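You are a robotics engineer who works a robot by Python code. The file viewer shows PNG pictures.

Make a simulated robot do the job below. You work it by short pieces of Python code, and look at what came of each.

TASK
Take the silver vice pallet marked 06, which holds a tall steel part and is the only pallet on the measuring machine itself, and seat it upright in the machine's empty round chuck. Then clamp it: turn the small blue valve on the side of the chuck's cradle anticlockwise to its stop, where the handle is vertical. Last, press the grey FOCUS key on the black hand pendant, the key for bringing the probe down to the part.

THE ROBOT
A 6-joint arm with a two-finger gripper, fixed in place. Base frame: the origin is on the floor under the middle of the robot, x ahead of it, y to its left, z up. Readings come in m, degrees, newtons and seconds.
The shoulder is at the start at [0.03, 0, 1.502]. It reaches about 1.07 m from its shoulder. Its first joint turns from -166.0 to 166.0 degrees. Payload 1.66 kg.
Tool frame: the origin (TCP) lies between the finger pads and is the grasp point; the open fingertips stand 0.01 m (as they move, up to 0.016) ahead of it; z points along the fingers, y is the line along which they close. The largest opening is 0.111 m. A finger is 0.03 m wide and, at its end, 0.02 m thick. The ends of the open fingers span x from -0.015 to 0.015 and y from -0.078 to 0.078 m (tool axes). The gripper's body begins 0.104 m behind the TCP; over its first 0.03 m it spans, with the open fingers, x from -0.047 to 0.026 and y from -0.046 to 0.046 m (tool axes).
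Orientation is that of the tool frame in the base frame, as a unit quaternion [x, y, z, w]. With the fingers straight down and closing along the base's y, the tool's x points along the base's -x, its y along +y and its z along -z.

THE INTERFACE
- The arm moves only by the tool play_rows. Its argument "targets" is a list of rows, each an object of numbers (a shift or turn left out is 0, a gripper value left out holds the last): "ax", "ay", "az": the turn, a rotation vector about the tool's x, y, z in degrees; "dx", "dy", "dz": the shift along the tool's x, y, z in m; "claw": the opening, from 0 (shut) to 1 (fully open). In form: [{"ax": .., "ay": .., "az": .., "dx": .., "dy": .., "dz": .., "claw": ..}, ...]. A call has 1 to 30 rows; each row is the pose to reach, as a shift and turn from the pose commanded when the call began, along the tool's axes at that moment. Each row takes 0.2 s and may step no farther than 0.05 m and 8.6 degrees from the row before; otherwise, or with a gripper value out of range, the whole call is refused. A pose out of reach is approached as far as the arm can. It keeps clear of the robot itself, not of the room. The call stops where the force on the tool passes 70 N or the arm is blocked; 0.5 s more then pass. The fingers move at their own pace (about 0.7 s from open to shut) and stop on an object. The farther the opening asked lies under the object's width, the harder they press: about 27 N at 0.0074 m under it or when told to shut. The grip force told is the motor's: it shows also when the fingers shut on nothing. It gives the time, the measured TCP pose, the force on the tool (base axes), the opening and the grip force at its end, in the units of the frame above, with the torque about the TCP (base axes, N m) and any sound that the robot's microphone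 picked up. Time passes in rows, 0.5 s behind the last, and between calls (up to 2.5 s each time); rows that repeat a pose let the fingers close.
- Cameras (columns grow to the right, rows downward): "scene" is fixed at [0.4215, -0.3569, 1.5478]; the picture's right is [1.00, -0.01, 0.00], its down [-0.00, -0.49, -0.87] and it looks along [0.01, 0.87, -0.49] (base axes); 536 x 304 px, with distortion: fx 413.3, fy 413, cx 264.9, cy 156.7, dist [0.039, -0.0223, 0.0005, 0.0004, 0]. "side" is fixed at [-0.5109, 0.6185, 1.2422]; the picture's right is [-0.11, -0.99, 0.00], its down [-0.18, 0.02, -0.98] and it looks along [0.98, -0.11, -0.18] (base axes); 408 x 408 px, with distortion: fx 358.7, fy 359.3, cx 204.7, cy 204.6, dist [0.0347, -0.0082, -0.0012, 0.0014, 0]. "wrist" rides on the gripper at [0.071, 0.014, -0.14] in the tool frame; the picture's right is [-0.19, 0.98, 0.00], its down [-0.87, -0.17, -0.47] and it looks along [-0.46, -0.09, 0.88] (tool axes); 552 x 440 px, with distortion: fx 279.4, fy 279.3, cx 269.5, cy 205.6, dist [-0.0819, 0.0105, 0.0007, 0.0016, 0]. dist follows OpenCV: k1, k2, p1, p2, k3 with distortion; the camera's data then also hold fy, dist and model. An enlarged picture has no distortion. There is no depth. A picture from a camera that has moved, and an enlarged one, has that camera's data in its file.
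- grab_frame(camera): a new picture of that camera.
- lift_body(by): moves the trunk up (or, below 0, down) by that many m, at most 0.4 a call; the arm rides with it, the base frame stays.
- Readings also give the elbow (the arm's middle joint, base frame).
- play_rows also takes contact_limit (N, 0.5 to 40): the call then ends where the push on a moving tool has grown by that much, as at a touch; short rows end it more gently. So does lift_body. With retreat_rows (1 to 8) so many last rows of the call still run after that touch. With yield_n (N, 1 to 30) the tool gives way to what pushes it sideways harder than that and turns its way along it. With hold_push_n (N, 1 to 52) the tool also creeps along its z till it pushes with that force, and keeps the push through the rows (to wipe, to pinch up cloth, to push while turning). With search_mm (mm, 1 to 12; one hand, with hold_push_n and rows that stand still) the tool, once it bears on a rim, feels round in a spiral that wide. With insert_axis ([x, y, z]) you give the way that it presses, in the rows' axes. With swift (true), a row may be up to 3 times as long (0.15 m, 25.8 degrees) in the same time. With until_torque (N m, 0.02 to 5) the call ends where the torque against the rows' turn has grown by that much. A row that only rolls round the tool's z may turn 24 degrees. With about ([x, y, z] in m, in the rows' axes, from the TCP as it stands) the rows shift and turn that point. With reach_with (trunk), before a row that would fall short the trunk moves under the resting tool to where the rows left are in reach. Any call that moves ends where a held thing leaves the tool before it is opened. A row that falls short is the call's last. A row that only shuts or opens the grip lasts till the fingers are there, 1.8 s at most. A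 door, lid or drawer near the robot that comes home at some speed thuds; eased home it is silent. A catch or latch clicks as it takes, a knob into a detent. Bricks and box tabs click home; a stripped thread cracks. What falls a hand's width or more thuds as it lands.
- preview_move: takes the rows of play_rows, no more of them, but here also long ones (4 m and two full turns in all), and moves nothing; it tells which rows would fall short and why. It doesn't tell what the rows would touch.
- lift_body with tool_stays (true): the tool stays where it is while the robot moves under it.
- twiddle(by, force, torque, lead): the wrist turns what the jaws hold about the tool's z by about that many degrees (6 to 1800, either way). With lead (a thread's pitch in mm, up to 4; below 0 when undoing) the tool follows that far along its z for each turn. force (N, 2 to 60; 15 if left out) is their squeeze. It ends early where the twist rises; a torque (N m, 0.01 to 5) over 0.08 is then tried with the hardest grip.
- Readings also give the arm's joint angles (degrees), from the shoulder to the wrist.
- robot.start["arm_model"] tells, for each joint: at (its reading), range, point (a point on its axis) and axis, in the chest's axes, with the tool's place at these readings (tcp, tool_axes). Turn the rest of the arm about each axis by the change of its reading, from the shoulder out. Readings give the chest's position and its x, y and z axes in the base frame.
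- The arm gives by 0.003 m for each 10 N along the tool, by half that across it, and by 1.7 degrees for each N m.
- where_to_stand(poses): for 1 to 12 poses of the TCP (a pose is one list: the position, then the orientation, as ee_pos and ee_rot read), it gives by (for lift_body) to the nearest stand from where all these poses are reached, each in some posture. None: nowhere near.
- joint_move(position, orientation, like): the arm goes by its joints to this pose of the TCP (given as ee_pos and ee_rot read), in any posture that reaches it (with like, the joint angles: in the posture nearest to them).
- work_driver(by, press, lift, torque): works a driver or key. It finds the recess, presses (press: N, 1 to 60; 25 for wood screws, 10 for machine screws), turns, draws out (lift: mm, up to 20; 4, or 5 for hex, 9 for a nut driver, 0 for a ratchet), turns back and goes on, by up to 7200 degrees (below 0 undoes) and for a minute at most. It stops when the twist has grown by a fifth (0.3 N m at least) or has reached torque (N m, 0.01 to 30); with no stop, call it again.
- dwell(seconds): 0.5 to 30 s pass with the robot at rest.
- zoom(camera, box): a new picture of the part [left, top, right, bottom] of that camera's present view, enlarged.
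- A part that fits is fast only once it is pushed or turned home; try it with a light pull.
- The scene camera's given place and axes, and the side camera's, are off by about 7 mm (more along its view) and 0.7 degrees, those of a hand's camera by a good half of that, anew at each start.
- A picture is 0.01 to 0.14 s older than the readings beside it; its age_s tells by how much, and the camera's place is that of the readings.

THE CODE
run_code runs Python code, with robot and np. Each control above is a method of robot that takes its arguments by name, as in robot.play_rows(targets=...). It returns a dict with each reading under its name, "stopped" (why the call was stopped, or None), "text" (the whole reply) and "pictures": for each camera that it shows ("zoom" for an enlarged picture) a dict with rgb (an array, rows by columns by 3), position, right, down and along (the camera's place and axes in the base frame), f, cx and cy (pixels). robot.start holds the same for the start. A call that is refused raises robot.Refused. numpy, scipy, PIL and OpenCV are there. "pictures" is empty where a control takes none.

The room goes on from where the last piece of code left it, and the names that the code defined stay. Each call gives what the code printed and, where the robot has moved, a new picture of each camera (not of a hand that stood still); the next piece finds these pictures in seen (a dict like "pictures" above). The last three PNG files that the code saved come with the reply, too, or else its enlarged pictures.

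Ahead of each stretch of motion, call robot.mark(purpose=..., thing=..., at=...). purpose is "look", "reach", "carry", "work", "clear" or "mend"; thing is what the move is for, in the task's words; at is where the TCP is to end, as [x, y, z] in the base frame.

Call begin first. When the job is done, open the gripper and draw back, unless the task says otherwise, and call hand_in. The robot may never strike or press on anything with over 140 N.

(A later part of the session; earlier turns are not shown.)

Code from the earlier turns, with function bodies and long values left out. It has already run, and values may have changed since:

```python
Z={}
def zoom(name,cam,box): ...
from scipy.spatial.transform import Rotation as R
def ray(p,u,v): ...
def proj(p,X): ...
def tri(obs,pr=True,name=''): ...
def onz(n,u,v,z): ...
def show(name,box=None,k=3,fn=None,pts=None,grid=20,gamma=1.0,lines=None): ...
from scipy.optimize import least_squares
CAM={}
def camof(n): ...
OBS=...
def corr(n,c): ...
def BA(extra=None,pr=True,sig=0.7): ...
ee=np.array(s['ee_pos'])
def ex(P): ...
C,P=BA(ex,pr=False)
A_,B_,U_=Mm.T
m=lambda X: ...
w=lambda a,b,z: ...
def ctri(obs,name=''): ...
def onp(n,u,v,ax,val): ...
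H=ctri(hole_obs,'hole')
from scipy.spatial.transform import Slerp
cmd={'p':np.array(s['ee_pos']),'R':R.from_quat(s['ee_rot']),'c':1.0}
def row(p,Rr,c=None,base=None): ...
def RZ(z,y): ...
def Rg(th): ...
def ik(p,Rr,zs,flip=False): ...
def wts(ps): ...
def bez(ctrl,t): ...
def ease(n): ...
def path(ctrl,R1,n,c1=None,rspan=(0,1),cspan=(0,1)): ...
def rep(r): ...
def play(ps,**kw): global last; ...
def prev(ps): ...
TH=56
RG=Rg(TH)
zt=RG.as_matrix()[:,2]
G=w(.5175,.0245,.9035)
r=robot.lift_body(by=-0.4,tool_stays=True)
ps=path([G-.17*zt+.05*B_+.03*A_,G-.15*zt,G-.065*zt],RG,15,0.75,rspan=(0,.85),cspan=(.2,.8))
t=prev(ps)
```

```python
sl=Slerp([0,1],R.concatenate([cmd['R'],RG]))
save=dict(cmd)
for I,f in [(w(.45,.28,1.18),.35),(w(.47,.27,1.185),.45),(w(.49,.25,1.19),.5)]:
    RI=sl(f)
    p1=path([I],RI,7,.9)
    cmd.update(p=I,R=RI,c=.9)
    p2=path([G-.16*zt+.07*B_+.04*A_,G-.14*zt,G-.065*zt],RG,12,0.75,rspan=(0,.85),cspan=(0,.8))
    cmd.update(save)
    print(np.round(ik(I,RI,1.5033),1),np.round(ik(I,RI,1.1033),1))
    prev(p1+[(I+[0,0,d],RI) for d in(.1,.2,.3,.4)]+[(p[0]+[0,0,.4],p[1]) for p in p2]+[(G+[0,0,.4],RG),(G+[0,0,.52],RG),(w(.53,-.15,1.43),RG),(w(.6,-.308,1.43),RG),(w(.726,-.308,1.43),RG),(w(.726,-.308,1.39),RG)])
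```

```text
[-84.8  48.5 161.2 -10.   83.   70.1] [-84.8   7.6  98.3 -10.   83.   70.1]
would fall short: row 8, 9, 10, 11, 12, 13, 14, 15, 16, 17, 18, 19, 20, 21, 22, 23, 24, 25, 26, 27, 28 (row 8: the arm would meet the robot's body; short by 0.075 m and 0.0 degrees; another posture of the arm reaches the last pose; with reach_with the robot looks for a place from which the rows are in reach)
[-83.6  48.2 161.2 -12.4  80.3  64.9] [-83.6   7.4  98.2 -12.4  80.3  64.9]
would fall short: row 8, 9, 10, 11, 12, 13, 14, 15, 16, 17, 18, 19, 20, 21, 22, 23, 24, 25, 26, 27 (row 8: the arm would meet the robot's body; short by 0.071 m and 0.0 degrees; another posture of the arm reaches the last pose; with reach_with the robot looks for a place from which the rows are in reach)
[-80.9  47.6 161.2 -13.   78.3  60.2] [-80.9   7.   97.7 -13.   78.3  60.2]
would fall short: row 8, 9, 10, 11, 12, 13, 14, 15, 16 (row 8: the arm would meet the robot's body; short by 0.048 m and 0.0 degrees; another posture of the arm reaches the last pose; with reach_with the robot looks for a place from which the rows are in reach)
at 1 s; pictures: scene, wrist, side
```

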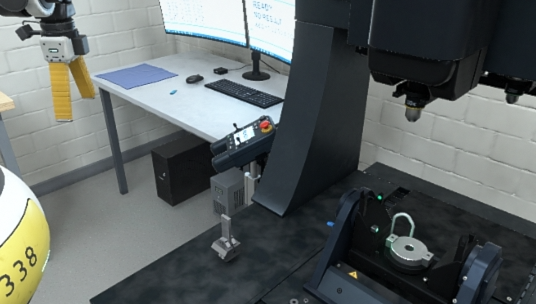

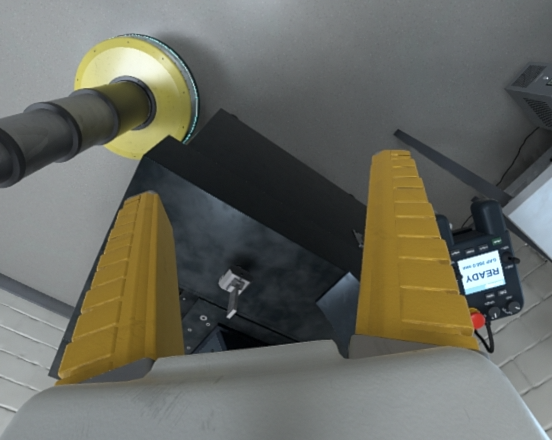

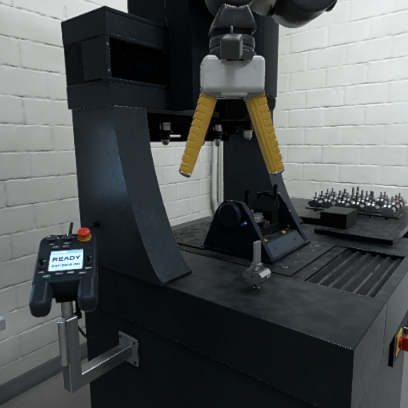

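```python
for I,f in [(w(.52,.20,1.19),.6),(w(.53,.17,1.19),.6),(w(.54,.14,1.19),.6),(w(.55,.11,1.195),.65),(w(.55,.07,1.20),.65)]:
    RI=sl(f)
    p1=path([I],RI,8,.9)
    cmd.update(p=I,R=RI,c=.9)
    p2=path([G-.14*zt,G-.065*zt],RG,10,0.75,rspan=(0,.85),cspan=(0,.8))
    cmd.update(save)
    print(np.round(ik(I,RI,1.5033),1),np.round(ik(I,RI,1.1033),1))
    prev(p1+[(I+[0,0,d],RI) for d in(.1,.2,.3,.4)]+[(p[0]+[0,0,.4],p[1]) for p in p2]+[(G+[0,0,.4],RG),(G+[0,0,.52],RG),(w(.53,-.15,1.43),RG),(w(.6,-.308,1.43),RG),(w(.726,-.308,1.43),RG),(w(.726,-.308,1.39),RG)])
```

```text
[-74.8  47.7 163.7 -13.5  74.   50.2] [-74.8   5.   98.8 -13.5  74.   50.2]
every row is in reach
[-71.   47.4 164.4 -12.4  73.2  46.4] [-71.    4.2  98.8 -12.4  73.2  46.4]
every row is in reach
[-67.1  47.3 164.8 -11.2  72.4  42.4] [-67.1   3.7  98.9 -11.2  72.4  42.4]
every row is in reach
[-63.4  46.6 165.6 -10.5  70.   36.6] [-63.4   2.4  98.6 -10.5  70.   36.6]
every row is in reach
[-58.6  45.2 166.5  -8.7  69.2  31.4] [-58.6   0.7  97.8  -8.7  69.2  31.4]
would fall short: row 2 (row 2: the arm would meet the robot's body; short by 0.035 m and 4.0 degrees; another posture of the arm reaches the last pose; with reach_with the robot looks for a place from which the rows are in reach)
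at 1 s; pictures: scene, wrist, side
```

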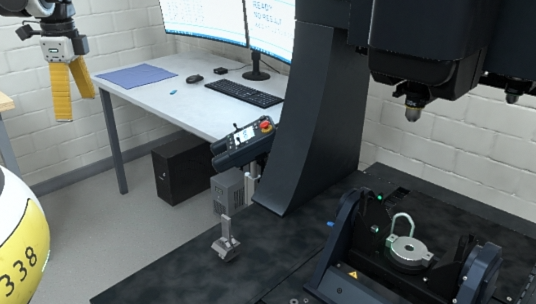

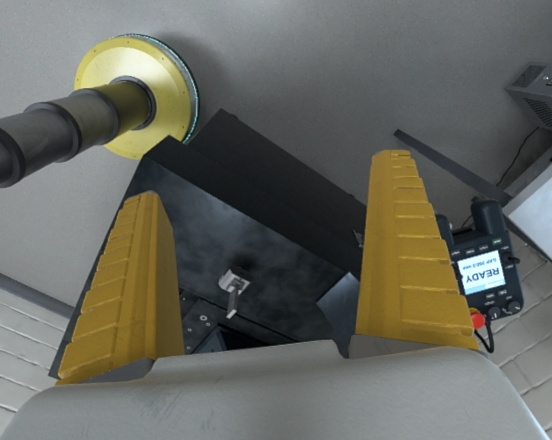

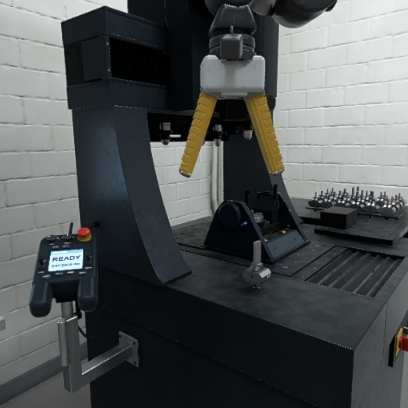

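```python
I=w(.53,.17,1.188);RI=sl(.6)
robot.mark(purpose='reach',thing='vice pallet 06',at=G.tolist())
p1=path([I],RI,8,.85)
if prev(p1).startswith('every'):
    play(p1)
    r=robot.lift_body(by=-0.4,tool_stays=True);rep(r);print(m(np.array(r['ee_pos'])-I))
def grab(name,cam):
    Z[name]=robot.grab_frame(camera=cam)['pictures'][cam];CAM[name]=cam;return Z[name]
def zat(name,cam,X,half):
    p=robot.grab_frame(camera=cam)['pictures'][cam];Z['_t']=p;CAM['_t']=cam
    u,v=proj(corr('_t',C),X)[0];h,wd=p['rgb'].shape[:2];hv=half*h/wd
    u=np.clip(u,half,wd-half);v=np.clip(v,hv,h-hv)
    CAM[name]=cam
    return zoom(name,cam,[int(u-half),int(v-hv),int(u+half),int(v+hv)])
```

```text
every row is in reach
stopped: None | m [0.5301 0.1722 1.1875] | F(m) [-0.495   0.0707  0.1   ] | M(m) [ 0.0071 -0.0071  0.    ] | w 0.0942 0.4 | q [-70.9, 47.7, 0.0, 164.3, -12.0, 73.4, 46.0] [0.0004, 0.0007, 1.5033]
["joints allow a turn about the tool's z of: [120.0, -210.0]"]
  err mm [ 0.118   2.1805 -0.5   ] deg [0.0198 0.3215 0.3168]
stopped: None | m [0.5302 0.1711 1.1889] | F(m) [ 0.5657 -0.2828 -0.2   ] | M(m) [ 0.0071 -0.0354 -0.02  ] | w 0.0942 0.5 | q [-71.0, 4.5, 0.0, 99.0, -12.1, 73.4, 46.2] [-0.0005, -0.0003, 1.1015]
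[0.0002 0.0011 0.0009]
at 9 s; pictures: scene, wrist, side
```

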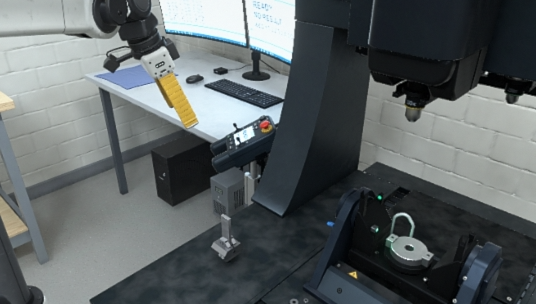

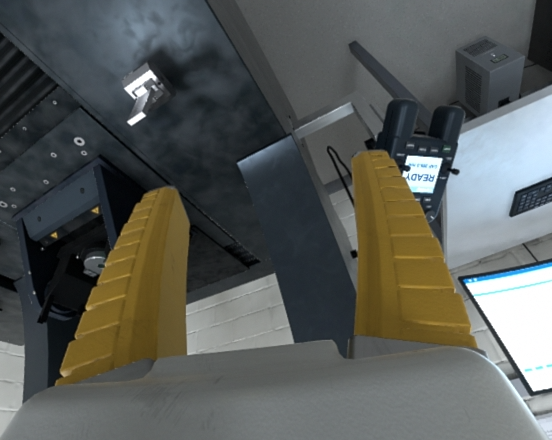

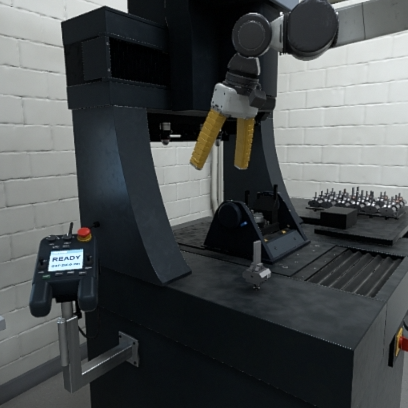

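```python
r1=r
zat('w_pal1','wrist',w(.5175,.0245,.93),48)
zat('w_pen1','wrist',P['FOCUS']*.5+P['sTL']*.5,50)
zat('w_ch1','wrist',w(.62,-.25,.92),110)
allp=lambda ks:np.array([P[k] for k in ks])
PAL=['pFL','pFR','pBR','pBL','bFL','bFR','bBL','cFL','cFR','scrL','baseFL']
PEN=['sBL','sBR','sTL','sTR','FOCUS','START','PARK','RESET','joyL','joyR']
show(corr('w_pal1',C),[100,20,450,420],2.5,fn='a.png',pts=allp(PAL))
show(corr('w_pen1',C),[100,20,500,420],2.5,fn='b.png',pts=allp(PEN))
show(corr('w_ch1',C),None,2,fn='c.png',pts=np.r_[allp(['ts','tb','screwA','wR1','wR2','pinR']),[H]],gamma=.7,grid=40)
```

```text
w_pal1 5.20 times; it has an f, cx and cy of its own (443, 552, 3)
w_pen1 5.02 times; it has an f, cx and cy of its own (443, 552, 3)
w_ch1 2.24 times; it has an f, cx and cy of its own (443, 552, 3)
at 9 s; pictures: a.png, b.png, c.png
```

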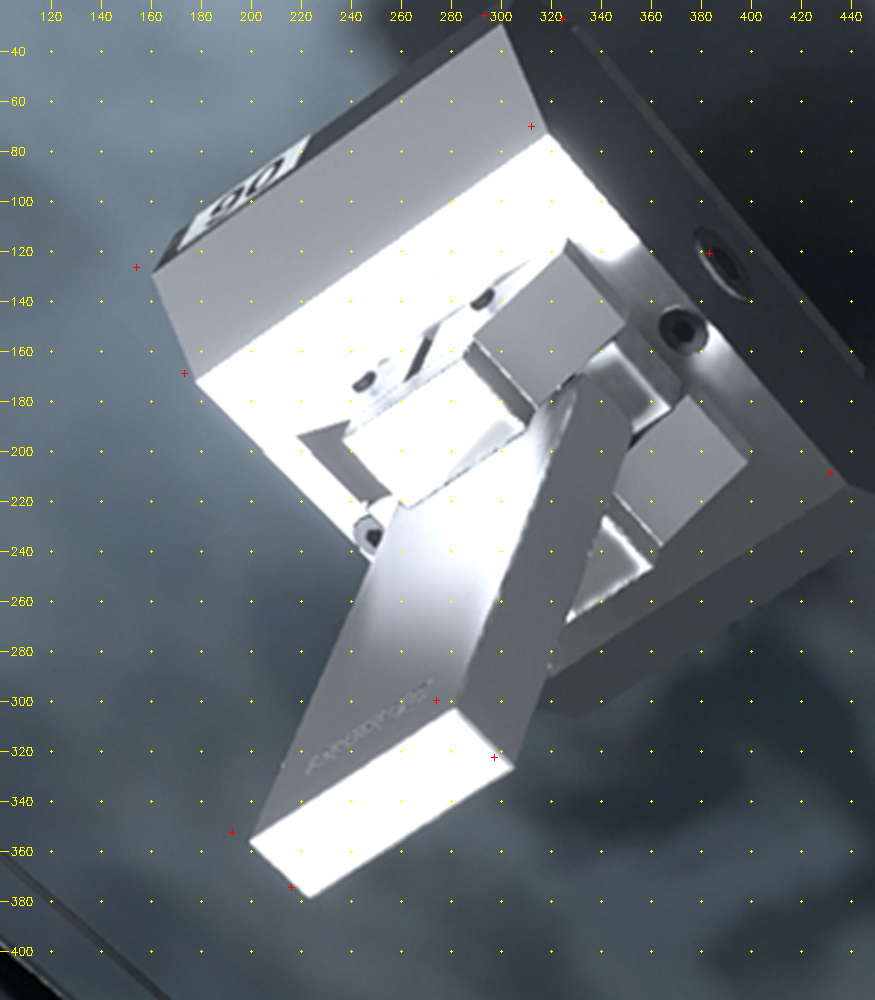

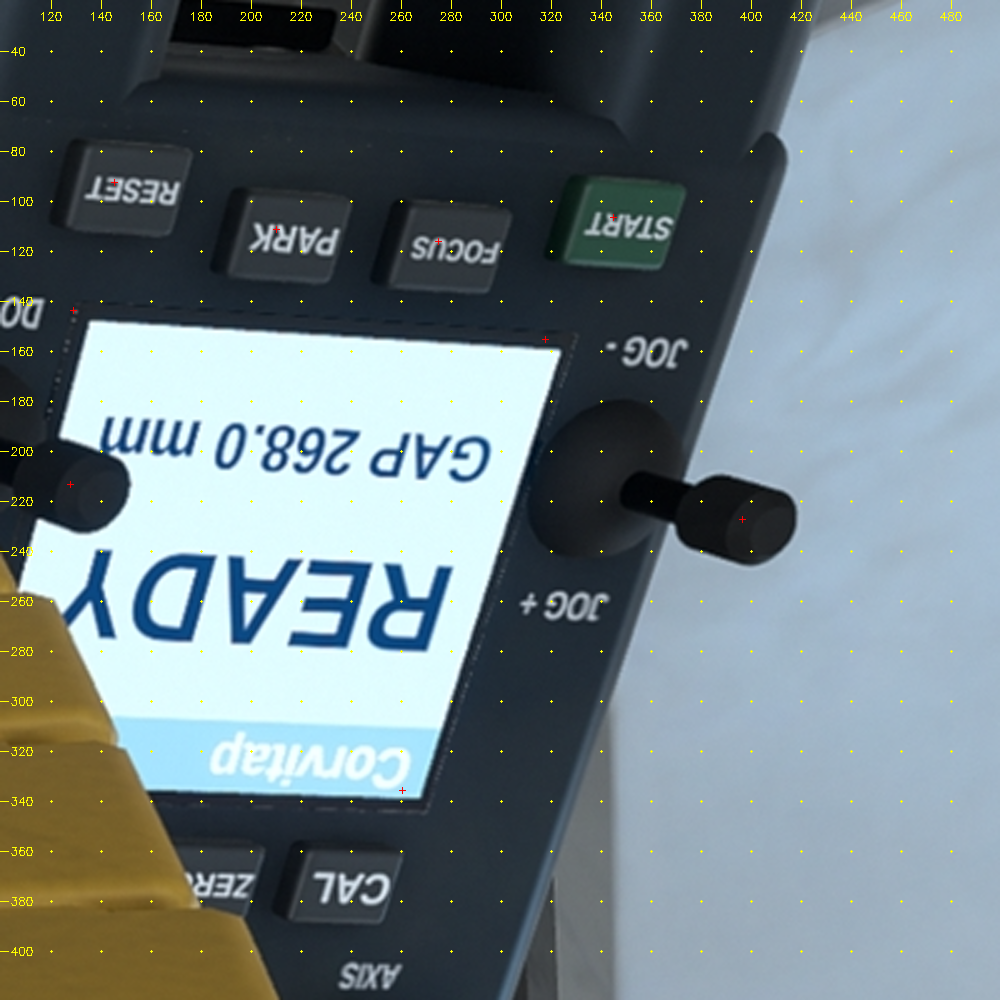

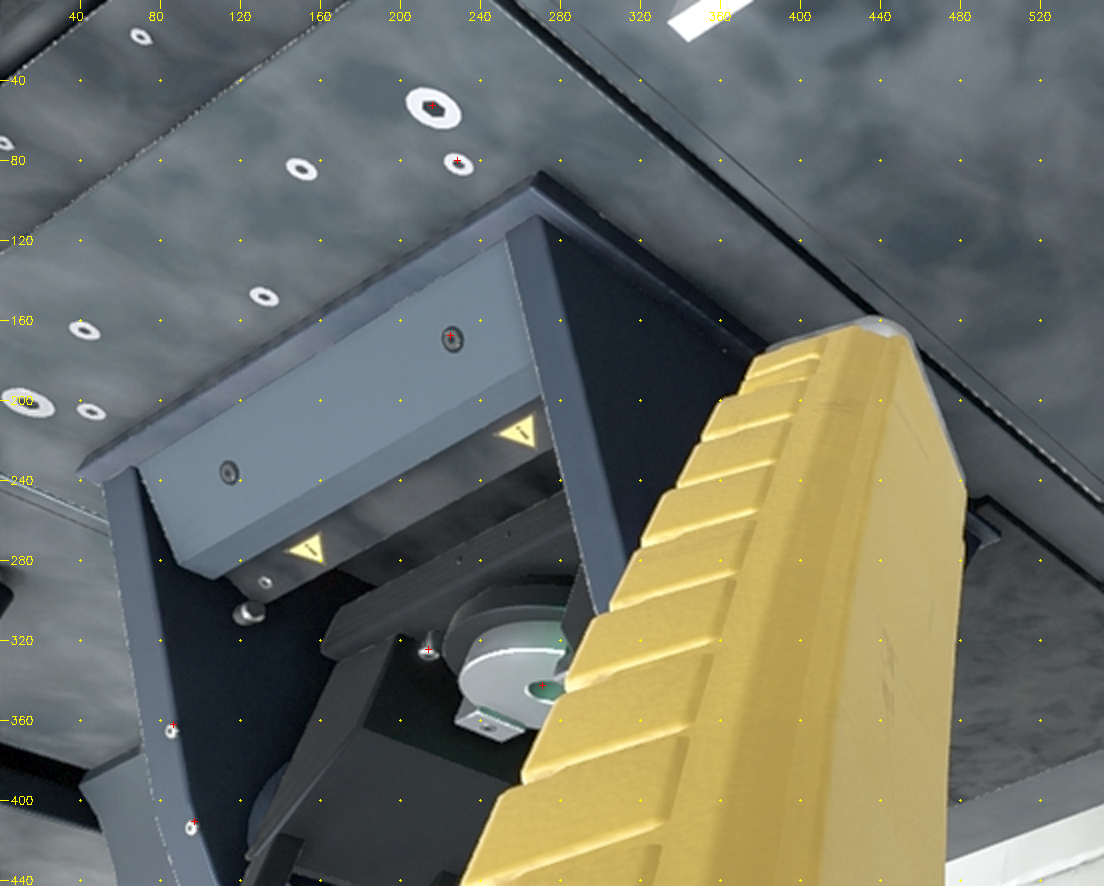

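```python
def add(im,**k):
    for n,uv in k.items(): OBS.setdefault(n,[]).append((im,*uv))
add('w_pal1',pFL=(281.7,302.7),pFR=(199.3,356),pBR=(223.5,378.5),pBL=(305,326.5),bFL=(319,73),bFR=(178.3,172),bBL=(438,213.5),cFL=(300,29.5),cFR=(160.5,129),scrL=(388.5,125))
add('w_pen1',sBL=(323.7,159.3),sBR=(135.3,147.7),sTL=(267.5,339),FOCUS=(281.5,119.3),START=(351,110),PARK=(217.3,115),RESET=(152.5,96),joyL=(405,230.5),joyR=(136,216))
add('w_ch1',ts=(229,81.7),tb=(216.5,53.7),screwA=(226,169.3),wR1=(95.7,413.5),wR2=(85.5,365.3),pinR=(213.7,326.5),lugR=(244,363.5),screwB=(114.3,236),t2=(150.5,84.3),t3=(131.7,148.2))
add('si_ch',screwB=(338.3,231.7),t2=(344.3,311.7),t3=(346.3,285.8))
add('sc_ch2',lugR=(359,179.3))
def pid(n): return ('P',)+tuple(np.round(Z[n]['position'],3)) if camof(n)=='wrist' else None
def corr(n,c):
    p=dict(Z[n]);x=c[camof(n)]+c.get(pid(n),0)
    M=np.stack([p['right'],p['down'],p['along']],1)
    U,_,Vt=np.linalg.svd(M);M=U@Vt
    p['position']=np.array(p['position'])+M@x[:3]
    M=M@R.from_rotvec(x[3:]).as_matrix()
    p['right'],p['down'],p['along']=M.T
    return p
def BA(extra=None,pr=True,sig=0.6):
    names=[n for n in OBS if len(OBS[n])>1];X0=np.array([tri(OBS[n],False) for n in names])
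    ims=sorted({o[0] for n in names for o in OBS[n]})
    keys=['scene','side','wrist']+sorted({pid(i) for i in ims if pid(i)});K=6*len(keys)
    by={im:np.array([(i,o[1],o[2]) for i,n in enumerate(names) for o in OBS[n] if o[0]==im]) for im in ims}
    def un(x): return dict(zip(keys,x[:K].reshape(-1,6))),x[K:].reshape(-1,3)
    sg=np.array([.004,.004,.007,*[np.radians(.42)]*3]);sp=np.array([.0004]*3+[np.radians(.08)]*3)
    def f(x):
        c,X=un(x);r=[]
        for im in ims:
            a=by[im];r.append(((proj(corr(im,c),X[a[:,0].astype(int)])-a[:,1:])/sig).ravel())
        r+= [c['scene']/sg,c['side']/sg,c['wrist']/(sg*.55)]+[c[k]/sp for k in keys[3:]]
        if extra: r.append(np.array(extra(dict(zip(names,X)))))
        return np.concatenate(r)
    so=least_squares(f,np.r_[np.zeros(K),X0.ravel()],loss='soft_l1',f_scale=2,x_scale=0.001,max_nfev=40)
    c,X=un(so.x);P=dict(zip(names,X))
    if pr:
        for k in c: print(k if isinstance(k,str) else 'pose',c[k][:3]*1000,np.degrees(c[k][3:]))
        for n in names: print(n,m(P[n]),[round(float(np.linalg.norm(proj(corr(o[0],c),P[n])[0]-o[1:])),1) for o in OBS[n]])
    return c,P
C,P=BA(ex)
pc=m(np.mean([P[k] for k in ['pFL','pFR','pBR','pBL']],0));print(pc)
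G=w(pc[0],pc[1],P['bFL'][2]-.0035);print(m(G))
p2=path([G-.17*zt+.02*A_,G-.13*zt,G-.06*zt],RG,11,0.72,rspan=(0,.8),cspan=(0,.8))
if prev(p2+[(G,RG)]).startswith('every') and np.linalg.norm(m(G)-[.5175,.0245,.9035])<.006: play(p2)
```

```text
scene [-1.5348 -1.5691  9.7734] [-0.0595  0.5982  0.242 ]
side [ 3.2179  0.013  -0.198 ] [ 0.2945 -0.1179  0.5459]
wrist [2.4933 2.8981 0.6652] [-0.2155  0.2342 -0.1617]
pose [ 0.4475  0.1256 -0.0747] [-0.0634 -0.0052 -0.0146]
pose [-0.3476 -0.0442  0.082 ] [ 0.0364  0.0308 -0.0037]
pFL [0.5144 0.0397 0.9859] [0.1, 0.7, 0.6, 0.2]
pFR [0.5143 0.0152 0.986 ] [0.2, 0.4, 0.2, 0.1]
pBR [0.5209 0.0152 0.986 ] [0.1, 0.8, 0.1, 0.2]
pBL [0.521  0.0397 0.986 ] [0.4, 0.3, 0.3, 0.3]
bFL [0.4973 0.0509 0.9127] [0.4, 0.5, 0.3, 0.1]
bFR [0.4973 0.0041 0.9127] [0.3, 0.3, 0.2, 0.3]
bBL [0.5379 0.0507 0.9127] [0.9, 0.5, 0.2]
cFL [0.4893 0.0508 0.9037] [0.3, 0.4, 0.2, 0.3]
cFR [0.4893 0.0041 0.9037] [0.3, 0.5, 0.5, 0.3]
scrL [0.5176 0.0512 0.9006] [0.4, 0.3, 0.3]
baseFL [0.4971 0.0478 0.8812] [0.6, 0.5]
screwA [ 0.5969 -0.2286  0.8911] [0.2, 0.2, 0.1]
wR1 [ 0.6674 -0.425   1.0147] [0.1, 0.4, 0.2]
wR2 [ 0.6434 -0.4251  0.9789] [0.2, 0.2, 0.3]
pinR [ 0.6956 -0.3552  0.9429] [0.2, 0.4, 0.2]
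ts [ 0.5521 -0.1789  0.8596] [0.2, 0.3, 0.1, 0.3]
tb [ 0.5314 -0.1643  0.8596] [0.6, 0.4, 0.3, 0.4]
probe [ 0.7265 -0.2587  1.2388] [0.6, 0.4]
postL [ 0.6919 -0.2028  1.0757] [0.2, 0.2]
post2R [ 0.7595 -0.3967  1.041 ] [0.1, 0.1]
sBL [0.8711 0.3937 0.9376] [0.6, 0.3, 0.1, 0.2]
sBR [0.8249 0.3325 0.9379] [0.3, 0.1, 0.0, 0.2]
sTL [0.9196 0.357  0.9675] [0.5, 0.5, 0.2, 0.2]
sTR [0.8735 0.2958 0.9676] [0.1, 0.3, 0.3]
FOCUS [0.8451 0.3816 0.935 ] [0.2, 0.3, 0.1, 0.1]
START [0.8579 0.4056 0.9328] [0.4, 0.1, 0.2, 0.3]
PARK [0.8295 0.361  0.9351] [0.2, 0.4, 0.3, 0.1]
RESET [0.8101 0.3422 0.9328] [0.2, 0.2, 0.3, 0.0]
joyL [0.8831 0.4026 0.9709] [1.0, 0.4, 0.3, 0.4]
joyR [0.82   0.3185 0.9705] [0.6, 0.3, 0.6, 0.3]
fRn [0.3275 0.3142 1.192 ] [1.1, 0.3]
fRf [0.3446 0.2963 1.192 ] [0.2, 0.0]
fLn [0.4133 0.4007 1.1924] [0.3, 0.1, 0.0]
lugR [ 0.726  -0.3408  0.9731] [0.0, 0.0]
screwB [ 0.5967 -0.3717  0.8916] [0.0, 0.0]
t2 [ 0.5234 -0.2277  0.8597] [0.1, 0.2]
t3 [ 0.5542 -0.3006  0.8595] [0.2, 0.2]
[0.5177 0.0274 0.9859]
[0.5177 0.0274 0.9092]
every row is in reach
at 9 s; pictures: scene, wrist, side
```

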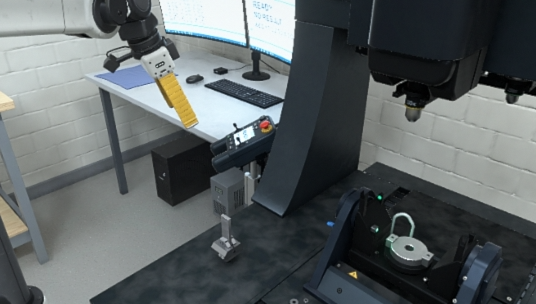

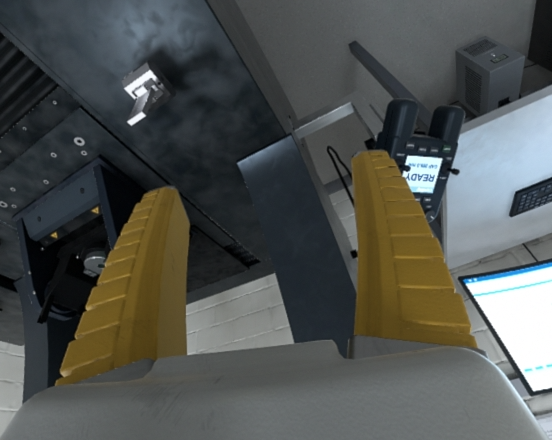

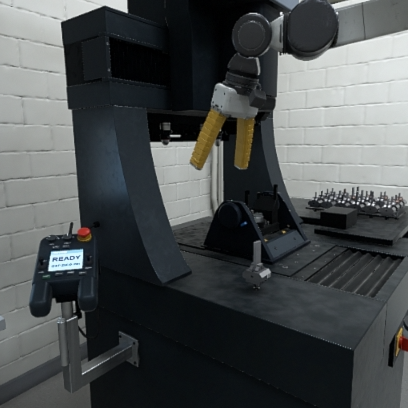

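```python
r2=play(p2)
zat('w_pal2','wrist',w(.50,.0274,.895),115)
zat('w_top2','wrist',w(.5175,.0274,.975),80)
show(corr('w_pal2',C),None,2,fn='a.png',pts=allp(PAL))
show(corr('w_top2',C),None,2,fn='b.png',pts=allp(PAL))
zat('si_2','side',w(.49,.0274,.93),45)
show(corr('si_2',C),None,2.5,fn='c.png',pts=allp(PAL))
```

```text
stopped: None | m [0.4837 0.0292 0.9591] | F(m) [-0.     -0.5657  0.3   ] | M(m) [0.0354 0.0071 0.03  ] | w 0.0804 0.9 | q [-53.8, 10.3, 0.0, 152.6, -5.9, 56.3, 10.8] [-0.0006, -0.0005, 1.1015]
["joints allow a turn about the tool's z of: [160.0, -180.0]"]
  err mm [-0.3857  1.7797  0.2061] deg [ 0.0415 -0.1043 -0.227 ]
w_pal2 2.29 times; it has an f, cx and cy of its own (443, 552, 3)
w_top2 3.39 times; it has an f, cx and cy of its own (443, 552, 3)
si_2 4.55 times; it has an f, cx and cy of its own (408, 408, 3)
at 12 s; pictures: scene, wrist, side, a.png, b.png, c.png
```

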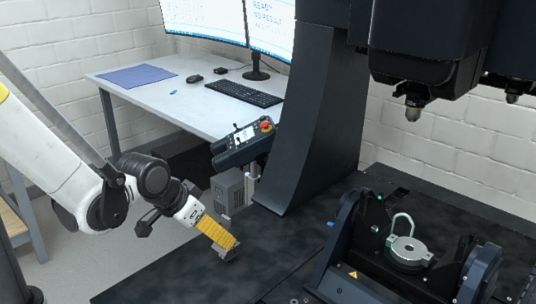

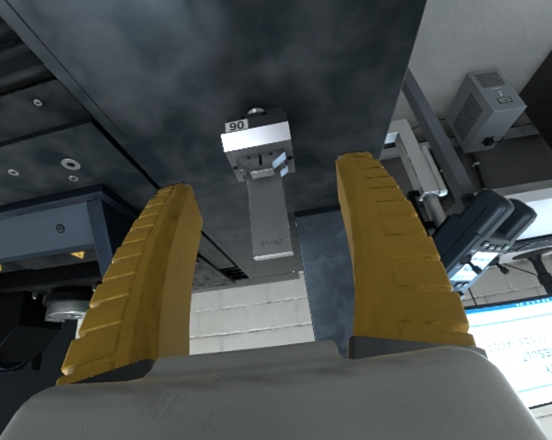

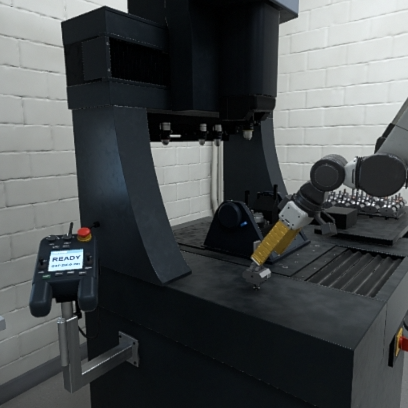

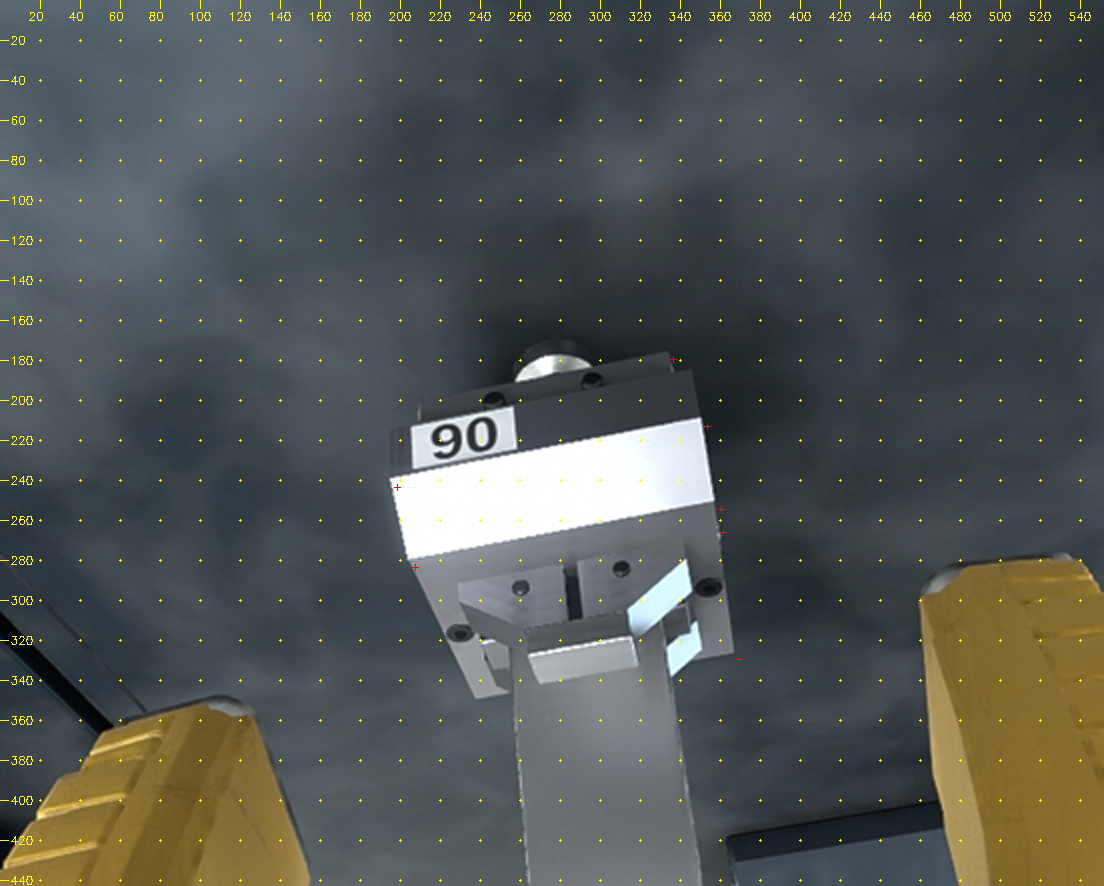

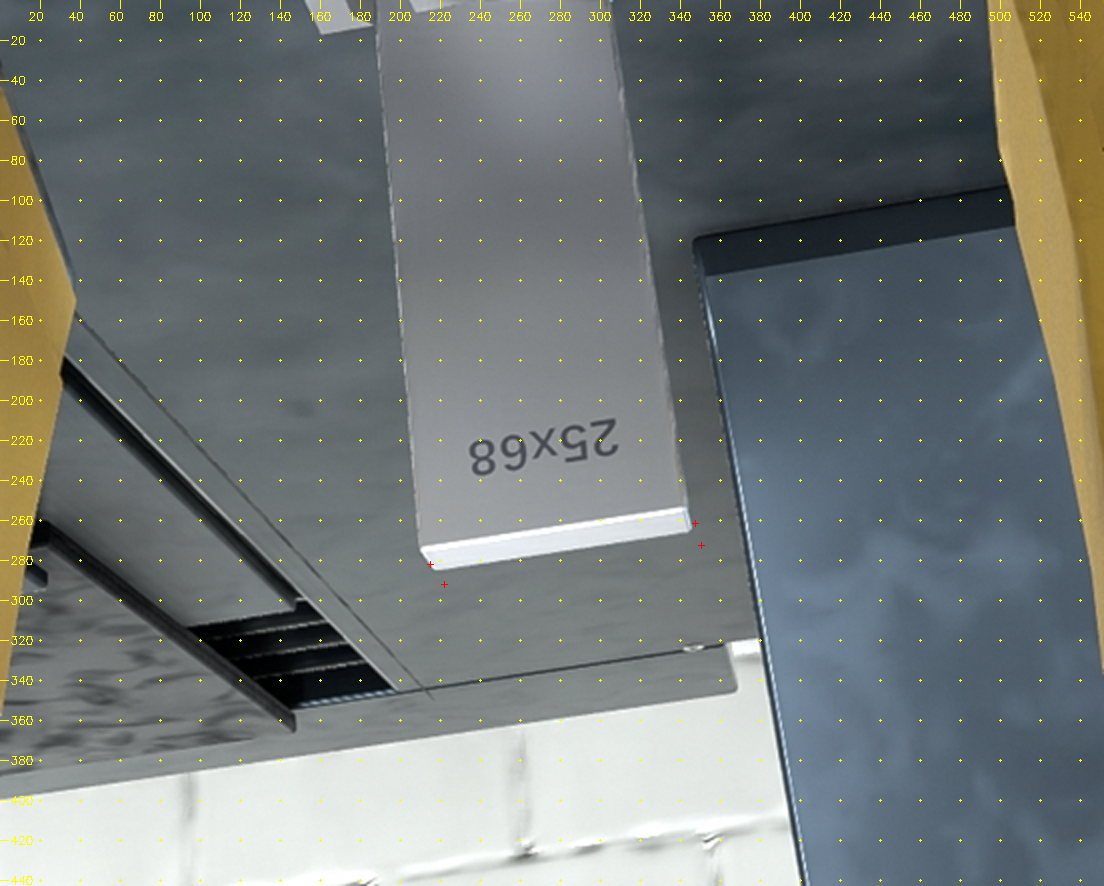

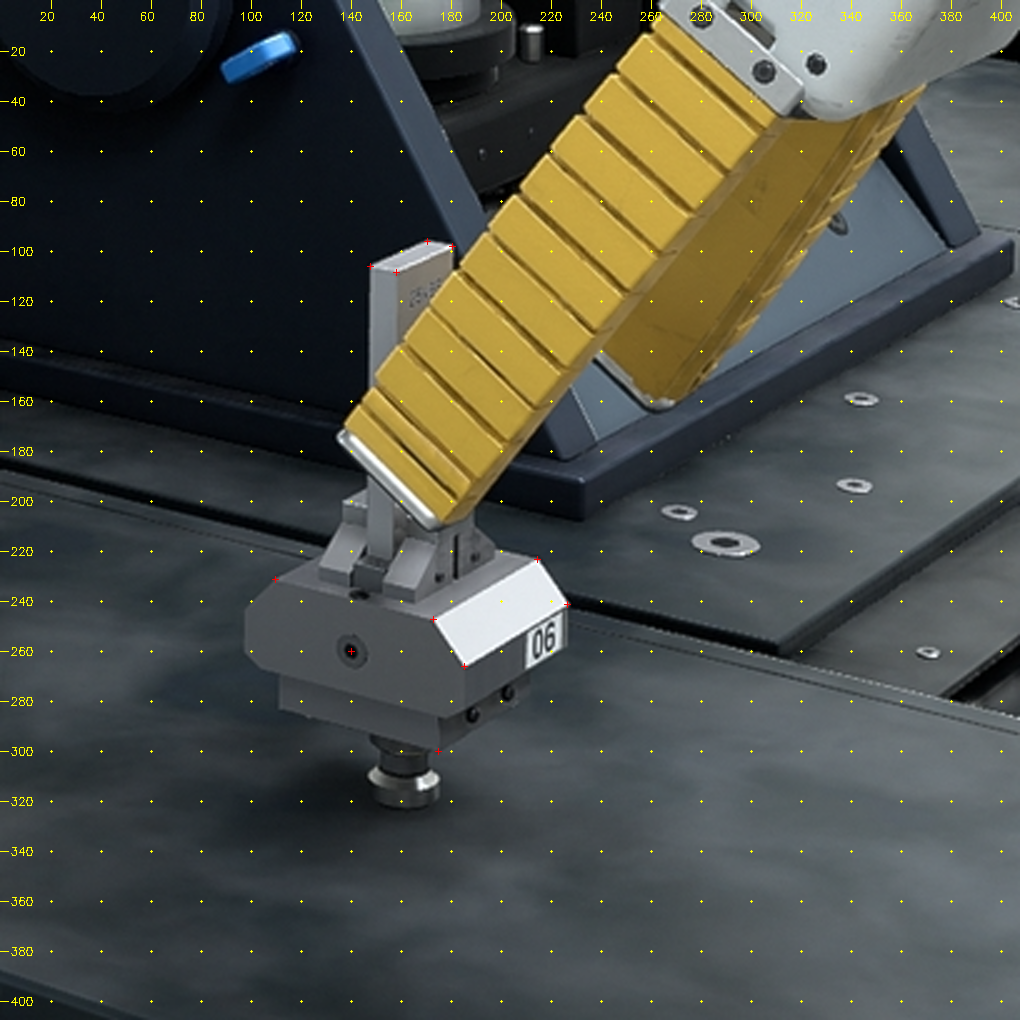

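```python
add('w_pal2',bFL=(357,250.3),bFR=(204,279.3),bBL=(366.7,326),cFL=(350,208.3),cFR=(195,239),baseFL=(334,175.7),bBR=(237,349))
add('sc_pal',bBR=(313.5,166.3))
add('w_top2',pFL=(342,253),pFR=(210,273.7),pBR=(217,285),pBL=(345.5,265))
zat('w_ch2','wrist',w(.58,-.22,.89),75)
zat('w_pen2','wrist',P['FOCUS'],48)
grab('w_2','wrist')
show(corr('w_ch2',C),None,2,fn='a.png',pts=allp(['ts','tb','screwA','t2','t3']),gamma=.7)
show(corr('w_pen2',C),None,2,fn='b.png',pts=allp(PEN))
```

```text
w_ch2 3.17 times; it has an f, cx and cy of its own (443, 552, 3)
w_pen2 4.82 times; it has an f, cx and cy of its own (443, 552, 3)
at 12 s; pictures: a.png, b.png
```

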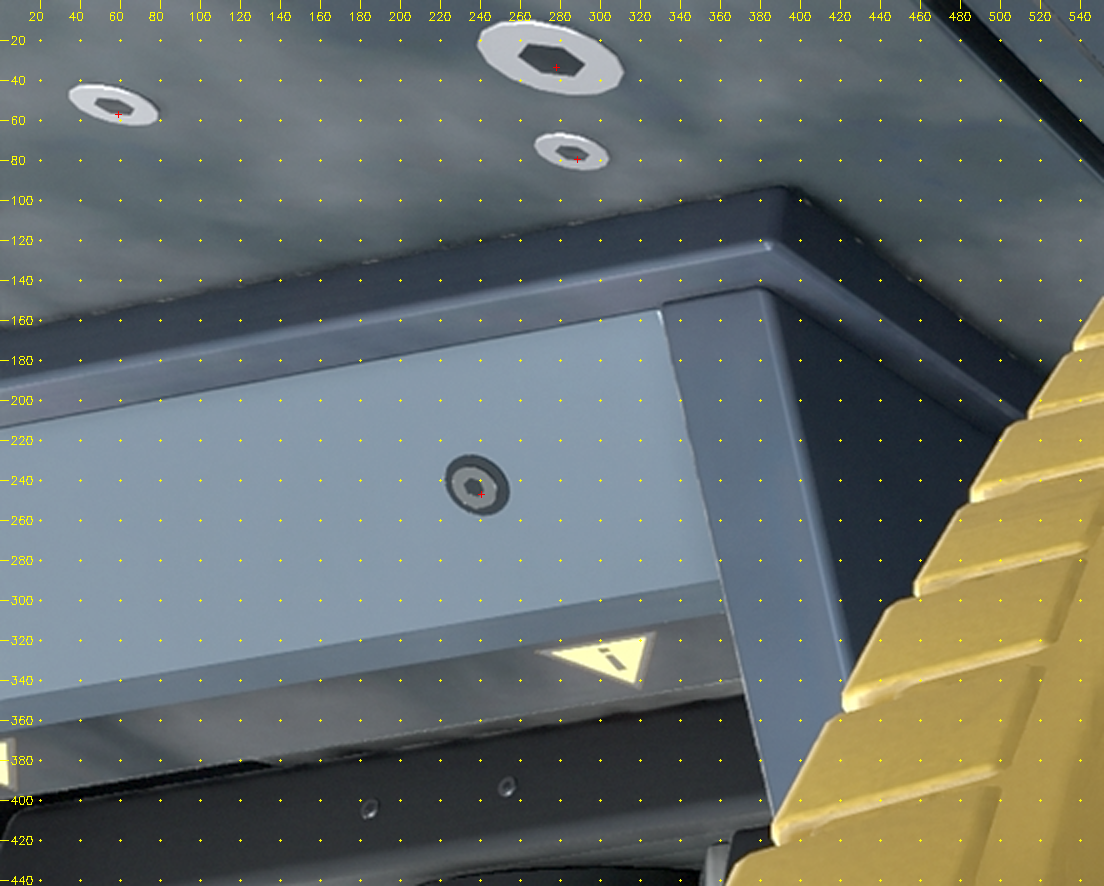

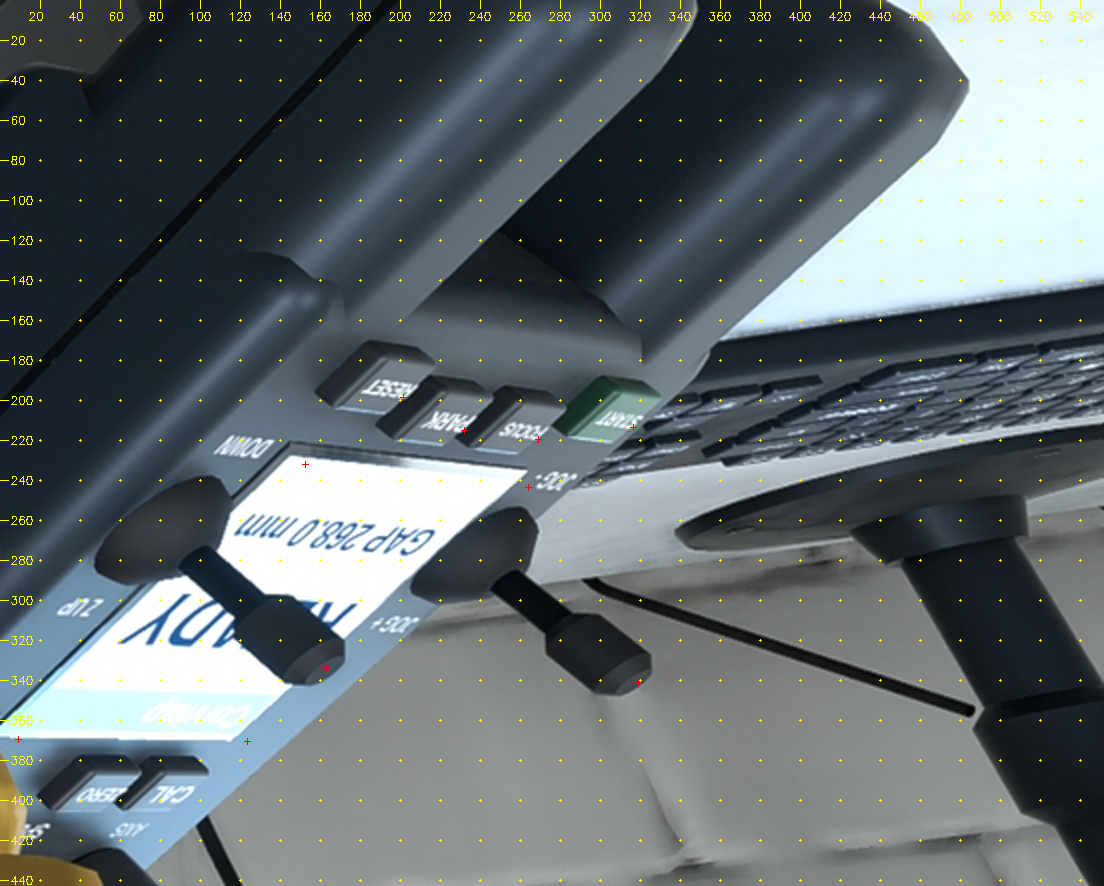

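```python
add('w_ch2',tb=(275.5,29.5),ts=(286,75.8),t2=(57,52.7),screwA=(237,243.3))
add('w_pen2',FOCUS=(262,215.3),START=(310,209.3),PARK=(225,210.5),RESET=(195,194.3),joyL=(314,338.5),joyR=(159,331.5),sBR=(146,227.7))
C,P=BA(ex)
for n in ['fRn','fRf','fLn']: print(n,P[n]-ee)
pc=m(np.mean([P[k] for k in ['pFL','pFR','pBR','pBL','bFL','bFR','bBR','bBL']],0));print(pc)
# finger corners seen from here, in tool axes
Rt=R.from_quat(r2['ee_rot']);pt=np.array(r2['ee_pos'])
for uv in [(124,357),(463,297)]:
    o,d=ray(corr('w_pal2',C),*uv);o=Rt.inv().apply(o-pt);d=Rt.inv().apply(d);print(o+d*(.0125-o[0])/d[0])
```

```text
scene [-0.6334  0.985   7.2071] [0.0005 0.6255 0.2471]
side [ 3.1644  1.354  -2.0615] [ 0.2838 -0.1289  0.6087]
wrist [2.1154 2.5091 1.3285] [-0.1995  0.2898 -0.1142]
pose [ 0.5951  0.0267 -0.1698] [-0.0513 -0.0002 -0.0238]
pose [-0.4944 -0.1275  0.2752] [0.0081 0.0059 0.0062]
pose [ 0.0061  0.1754 -0.0804] [0.0188 0.0241 0.004 ]
pFL [0.515  0.0388 0.9836] [0.1, 0.6, 0.7, 0.1, 0.3]
pFR [0.5149 0.0142 0.9837] [0.1, 0.5, 0.3, 0.0, 0.3]
pBR [0.5215 0.0142 0.9838] [0.2, 0.7, 0.3, 0.4, 0.4]
pBL [0.5215 0.0389 0.9838] [0.5, 0.2, 0.4, 0.3, 0.1]
bFL [0.4978 0.0501 0.9102] [0.5, 0.4, 0.3, 0.1, 0.2]
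bFR [0.4979 0.0031 0.9102] [0.4, 0.3, 0.3, 0.2, 0.3]
bBL [0.5386 0.05   0.9102] [0.9, 0.5, 0.3, 0.1]
cFL [0.4899 0.0501 0.9011] [0.3, 0.4, 0.1, 0.4, 0.3]
cFR [0.4898 0.0031 0.9011] [0.3, 0.4, 0.4, 0.4, 0.2]
scrL [0.5182 0.0505 0.8981] [0.4, 0.4, 0.3]
baseFL [0.4975 0.0473 0.8787] [0.7, 0.6, 0.1]
screwA [ 0.5977 -0.2304  0.8884] [0.1, 0.2, 0.2, 0.1]
wR1 [ 0.6684 -0.4276  1.0123] [0.1, 0.4, 0.2]
wR2 [ 0.6443 -0.4277  0.9764] [0.2, 0.3, 0.3]
pinR [ 0.6968 -0.3575  0.9403] [0.1, 0.5, 0.3]
ts [ 0.5529 -0.1804  0.8568] [0.2, 0.3, 0.1, 0.4, 0.1]
tb [ 0.5321 -0.1657  0.8568] [0.5, 0.4, 0.3, 0.4, 0.1]
probe [ 0.7276 -0.2609  1.2374] [0.6, 0.4]
postL [ 0.693  -0.2046  1.0737] [0.2, 0.2]
post2R [ 0.7609 -0.3993  1.0388] [0.0, 0.1]
sBL [0.8732 0.394  0.9357] [0.6, 0.3, 0.1, 0.2]
sBR [0.8269 0.3326 0.9358] [0.5, 0.1, 0.1, 0.2, 0.2]
sTL [0.9219 0.3572 0.9657] [0.5, 0.5, 0.2, 0.2]
sTR [0.8755 0.2958 0.9658] [0.1, 0.3, 0.3]
FOCUS [0.8473 0.3819 0.9329] [0.3, 0.4, 0.1, 0.3, 0.3]
START [0.86   0.406  0.9307] [0.5, 0.3, 0.3, 0.1, 0.4]
PARK [0.8316 0.3612 0.933 ] [0.2, 0.4, 0.3, 0.3, 0.2]
RESET [0.812  0.3423 0.9307] [0.3, 0.1, 0.3, 0.2, 0.1]
joyL [0.8849 0.4029 0.9695] [1.3, 0.6, 0.5, 0.0, 0.6]
joyR [0.8212 0.3185 0.9692] [0.9, 1.2, 0.5, 0.4, 0.7]
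fRn [0.3273 0.314  1.1906] [1.1, 0.3]
fRf [0.3444 0.2961 1.1906] [0.2, 0.0]
fLn [0.4134 0.4008 1.1911] [0.2, 0.1, 0.0]
lugR [ 0.7272 -0.3431  0.9707] [0.0, 0.0]
screwB [ 0.5975 -0.3738  0.8888] [0.0, 0.1]
t2 [ 0.5239 -0.229   0.857 ] [0.4, 0.1, 0.1]
t3 [ 0.5549 -0.3025  0.8566] [0.2, 0.3]
bBR [0.5383 0.0029 0.9102] [0.0, 0.0]
fRn [-0.0128 -0.0613 -0.0029]
fRf [ 0.012  -0.0619 -0.0029]
fLn [-0.0133  0.0609 -0.0024]
[0.5182 0.0265 0.947 ]
[ 0.0125 -0.0411  0.0042]
[0.0125 0.0425 0.0037]
at 12 s; pictures: none, as the robot has not moved
```

```python
G=w(.5182,.0263,.9062)
off=np.array(r2['ee_pos'])-cmd['p']
r3=play(path([G-off],RG,6,0.6,cspan=(.3,1)))
e=m(np.array(r3['ee_pos'])-G);print(e*1000)
if np.abs(e).max()<.0012:
    r4=play([(cmd['p'],RG,c) for c in(.52,.46,.40,.30,.2)])
    zat('w_g','wrist',w(.50,.0265,.90),130)
    zat('si_g','side',w(.515,.0265,.915),36)
    show(corr('w_g',C),None,1.5,fn='a.png',pts=allp(PAL),grid=40)
    show(corr('si_g',C),None,2,fn='b.png',pts=allp(PAL),grid=40)
```

```text
stopped: None | m [0.5172 0.026  0.9054] | F(m) [-0.3536 -0.2121  0.5   ] | M(m) [-0.0141  0.      0.    ] | w 0.0666 1.1 | q [-52.6, 25.1, 0.0, 163.1, -5.1, 56.2, 9.3] [-0.0004, -0.0002, 1.1015]
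["joints allow a turn about the tool's z of: [160.0, -180.0]"]
  err mm [-1.4078  1.5012 -0.5939] deg [ 0.1117 -0.1333 -0.0947]
[-1.0221 -0.2785 -0.8   ]
stopped: None | m [0.5179 0.0269 0.9062] | F(m) [-1.3435 -1.6263  3.6   ] | M(m) [-0.0354  0.0354  0.05  ] | w 0.0441 28.0 | q [-52.6, 24.9, 0.0, 162.9, -5.2, 56.2, 9.4] [-0.0006, -0.0006, 1.1016]
['mean force: [0.25, -0.27, 1.21]', "joints allow a turn about the tool's z of: [160.0, -180.0]"]
  err mm [-0.7007  2.3498  0.2061] deg [ 0.0105 -0.0914 -0.1257]
w_g 2.04 times; it has an f, cx and cy of its own (443, 552, 3)
si_g 5.68 times; it has an f, cx and cy of its own (408, 408, 3)
at 16 s; pictures: scene, wrist, side, a.png, b.png
```

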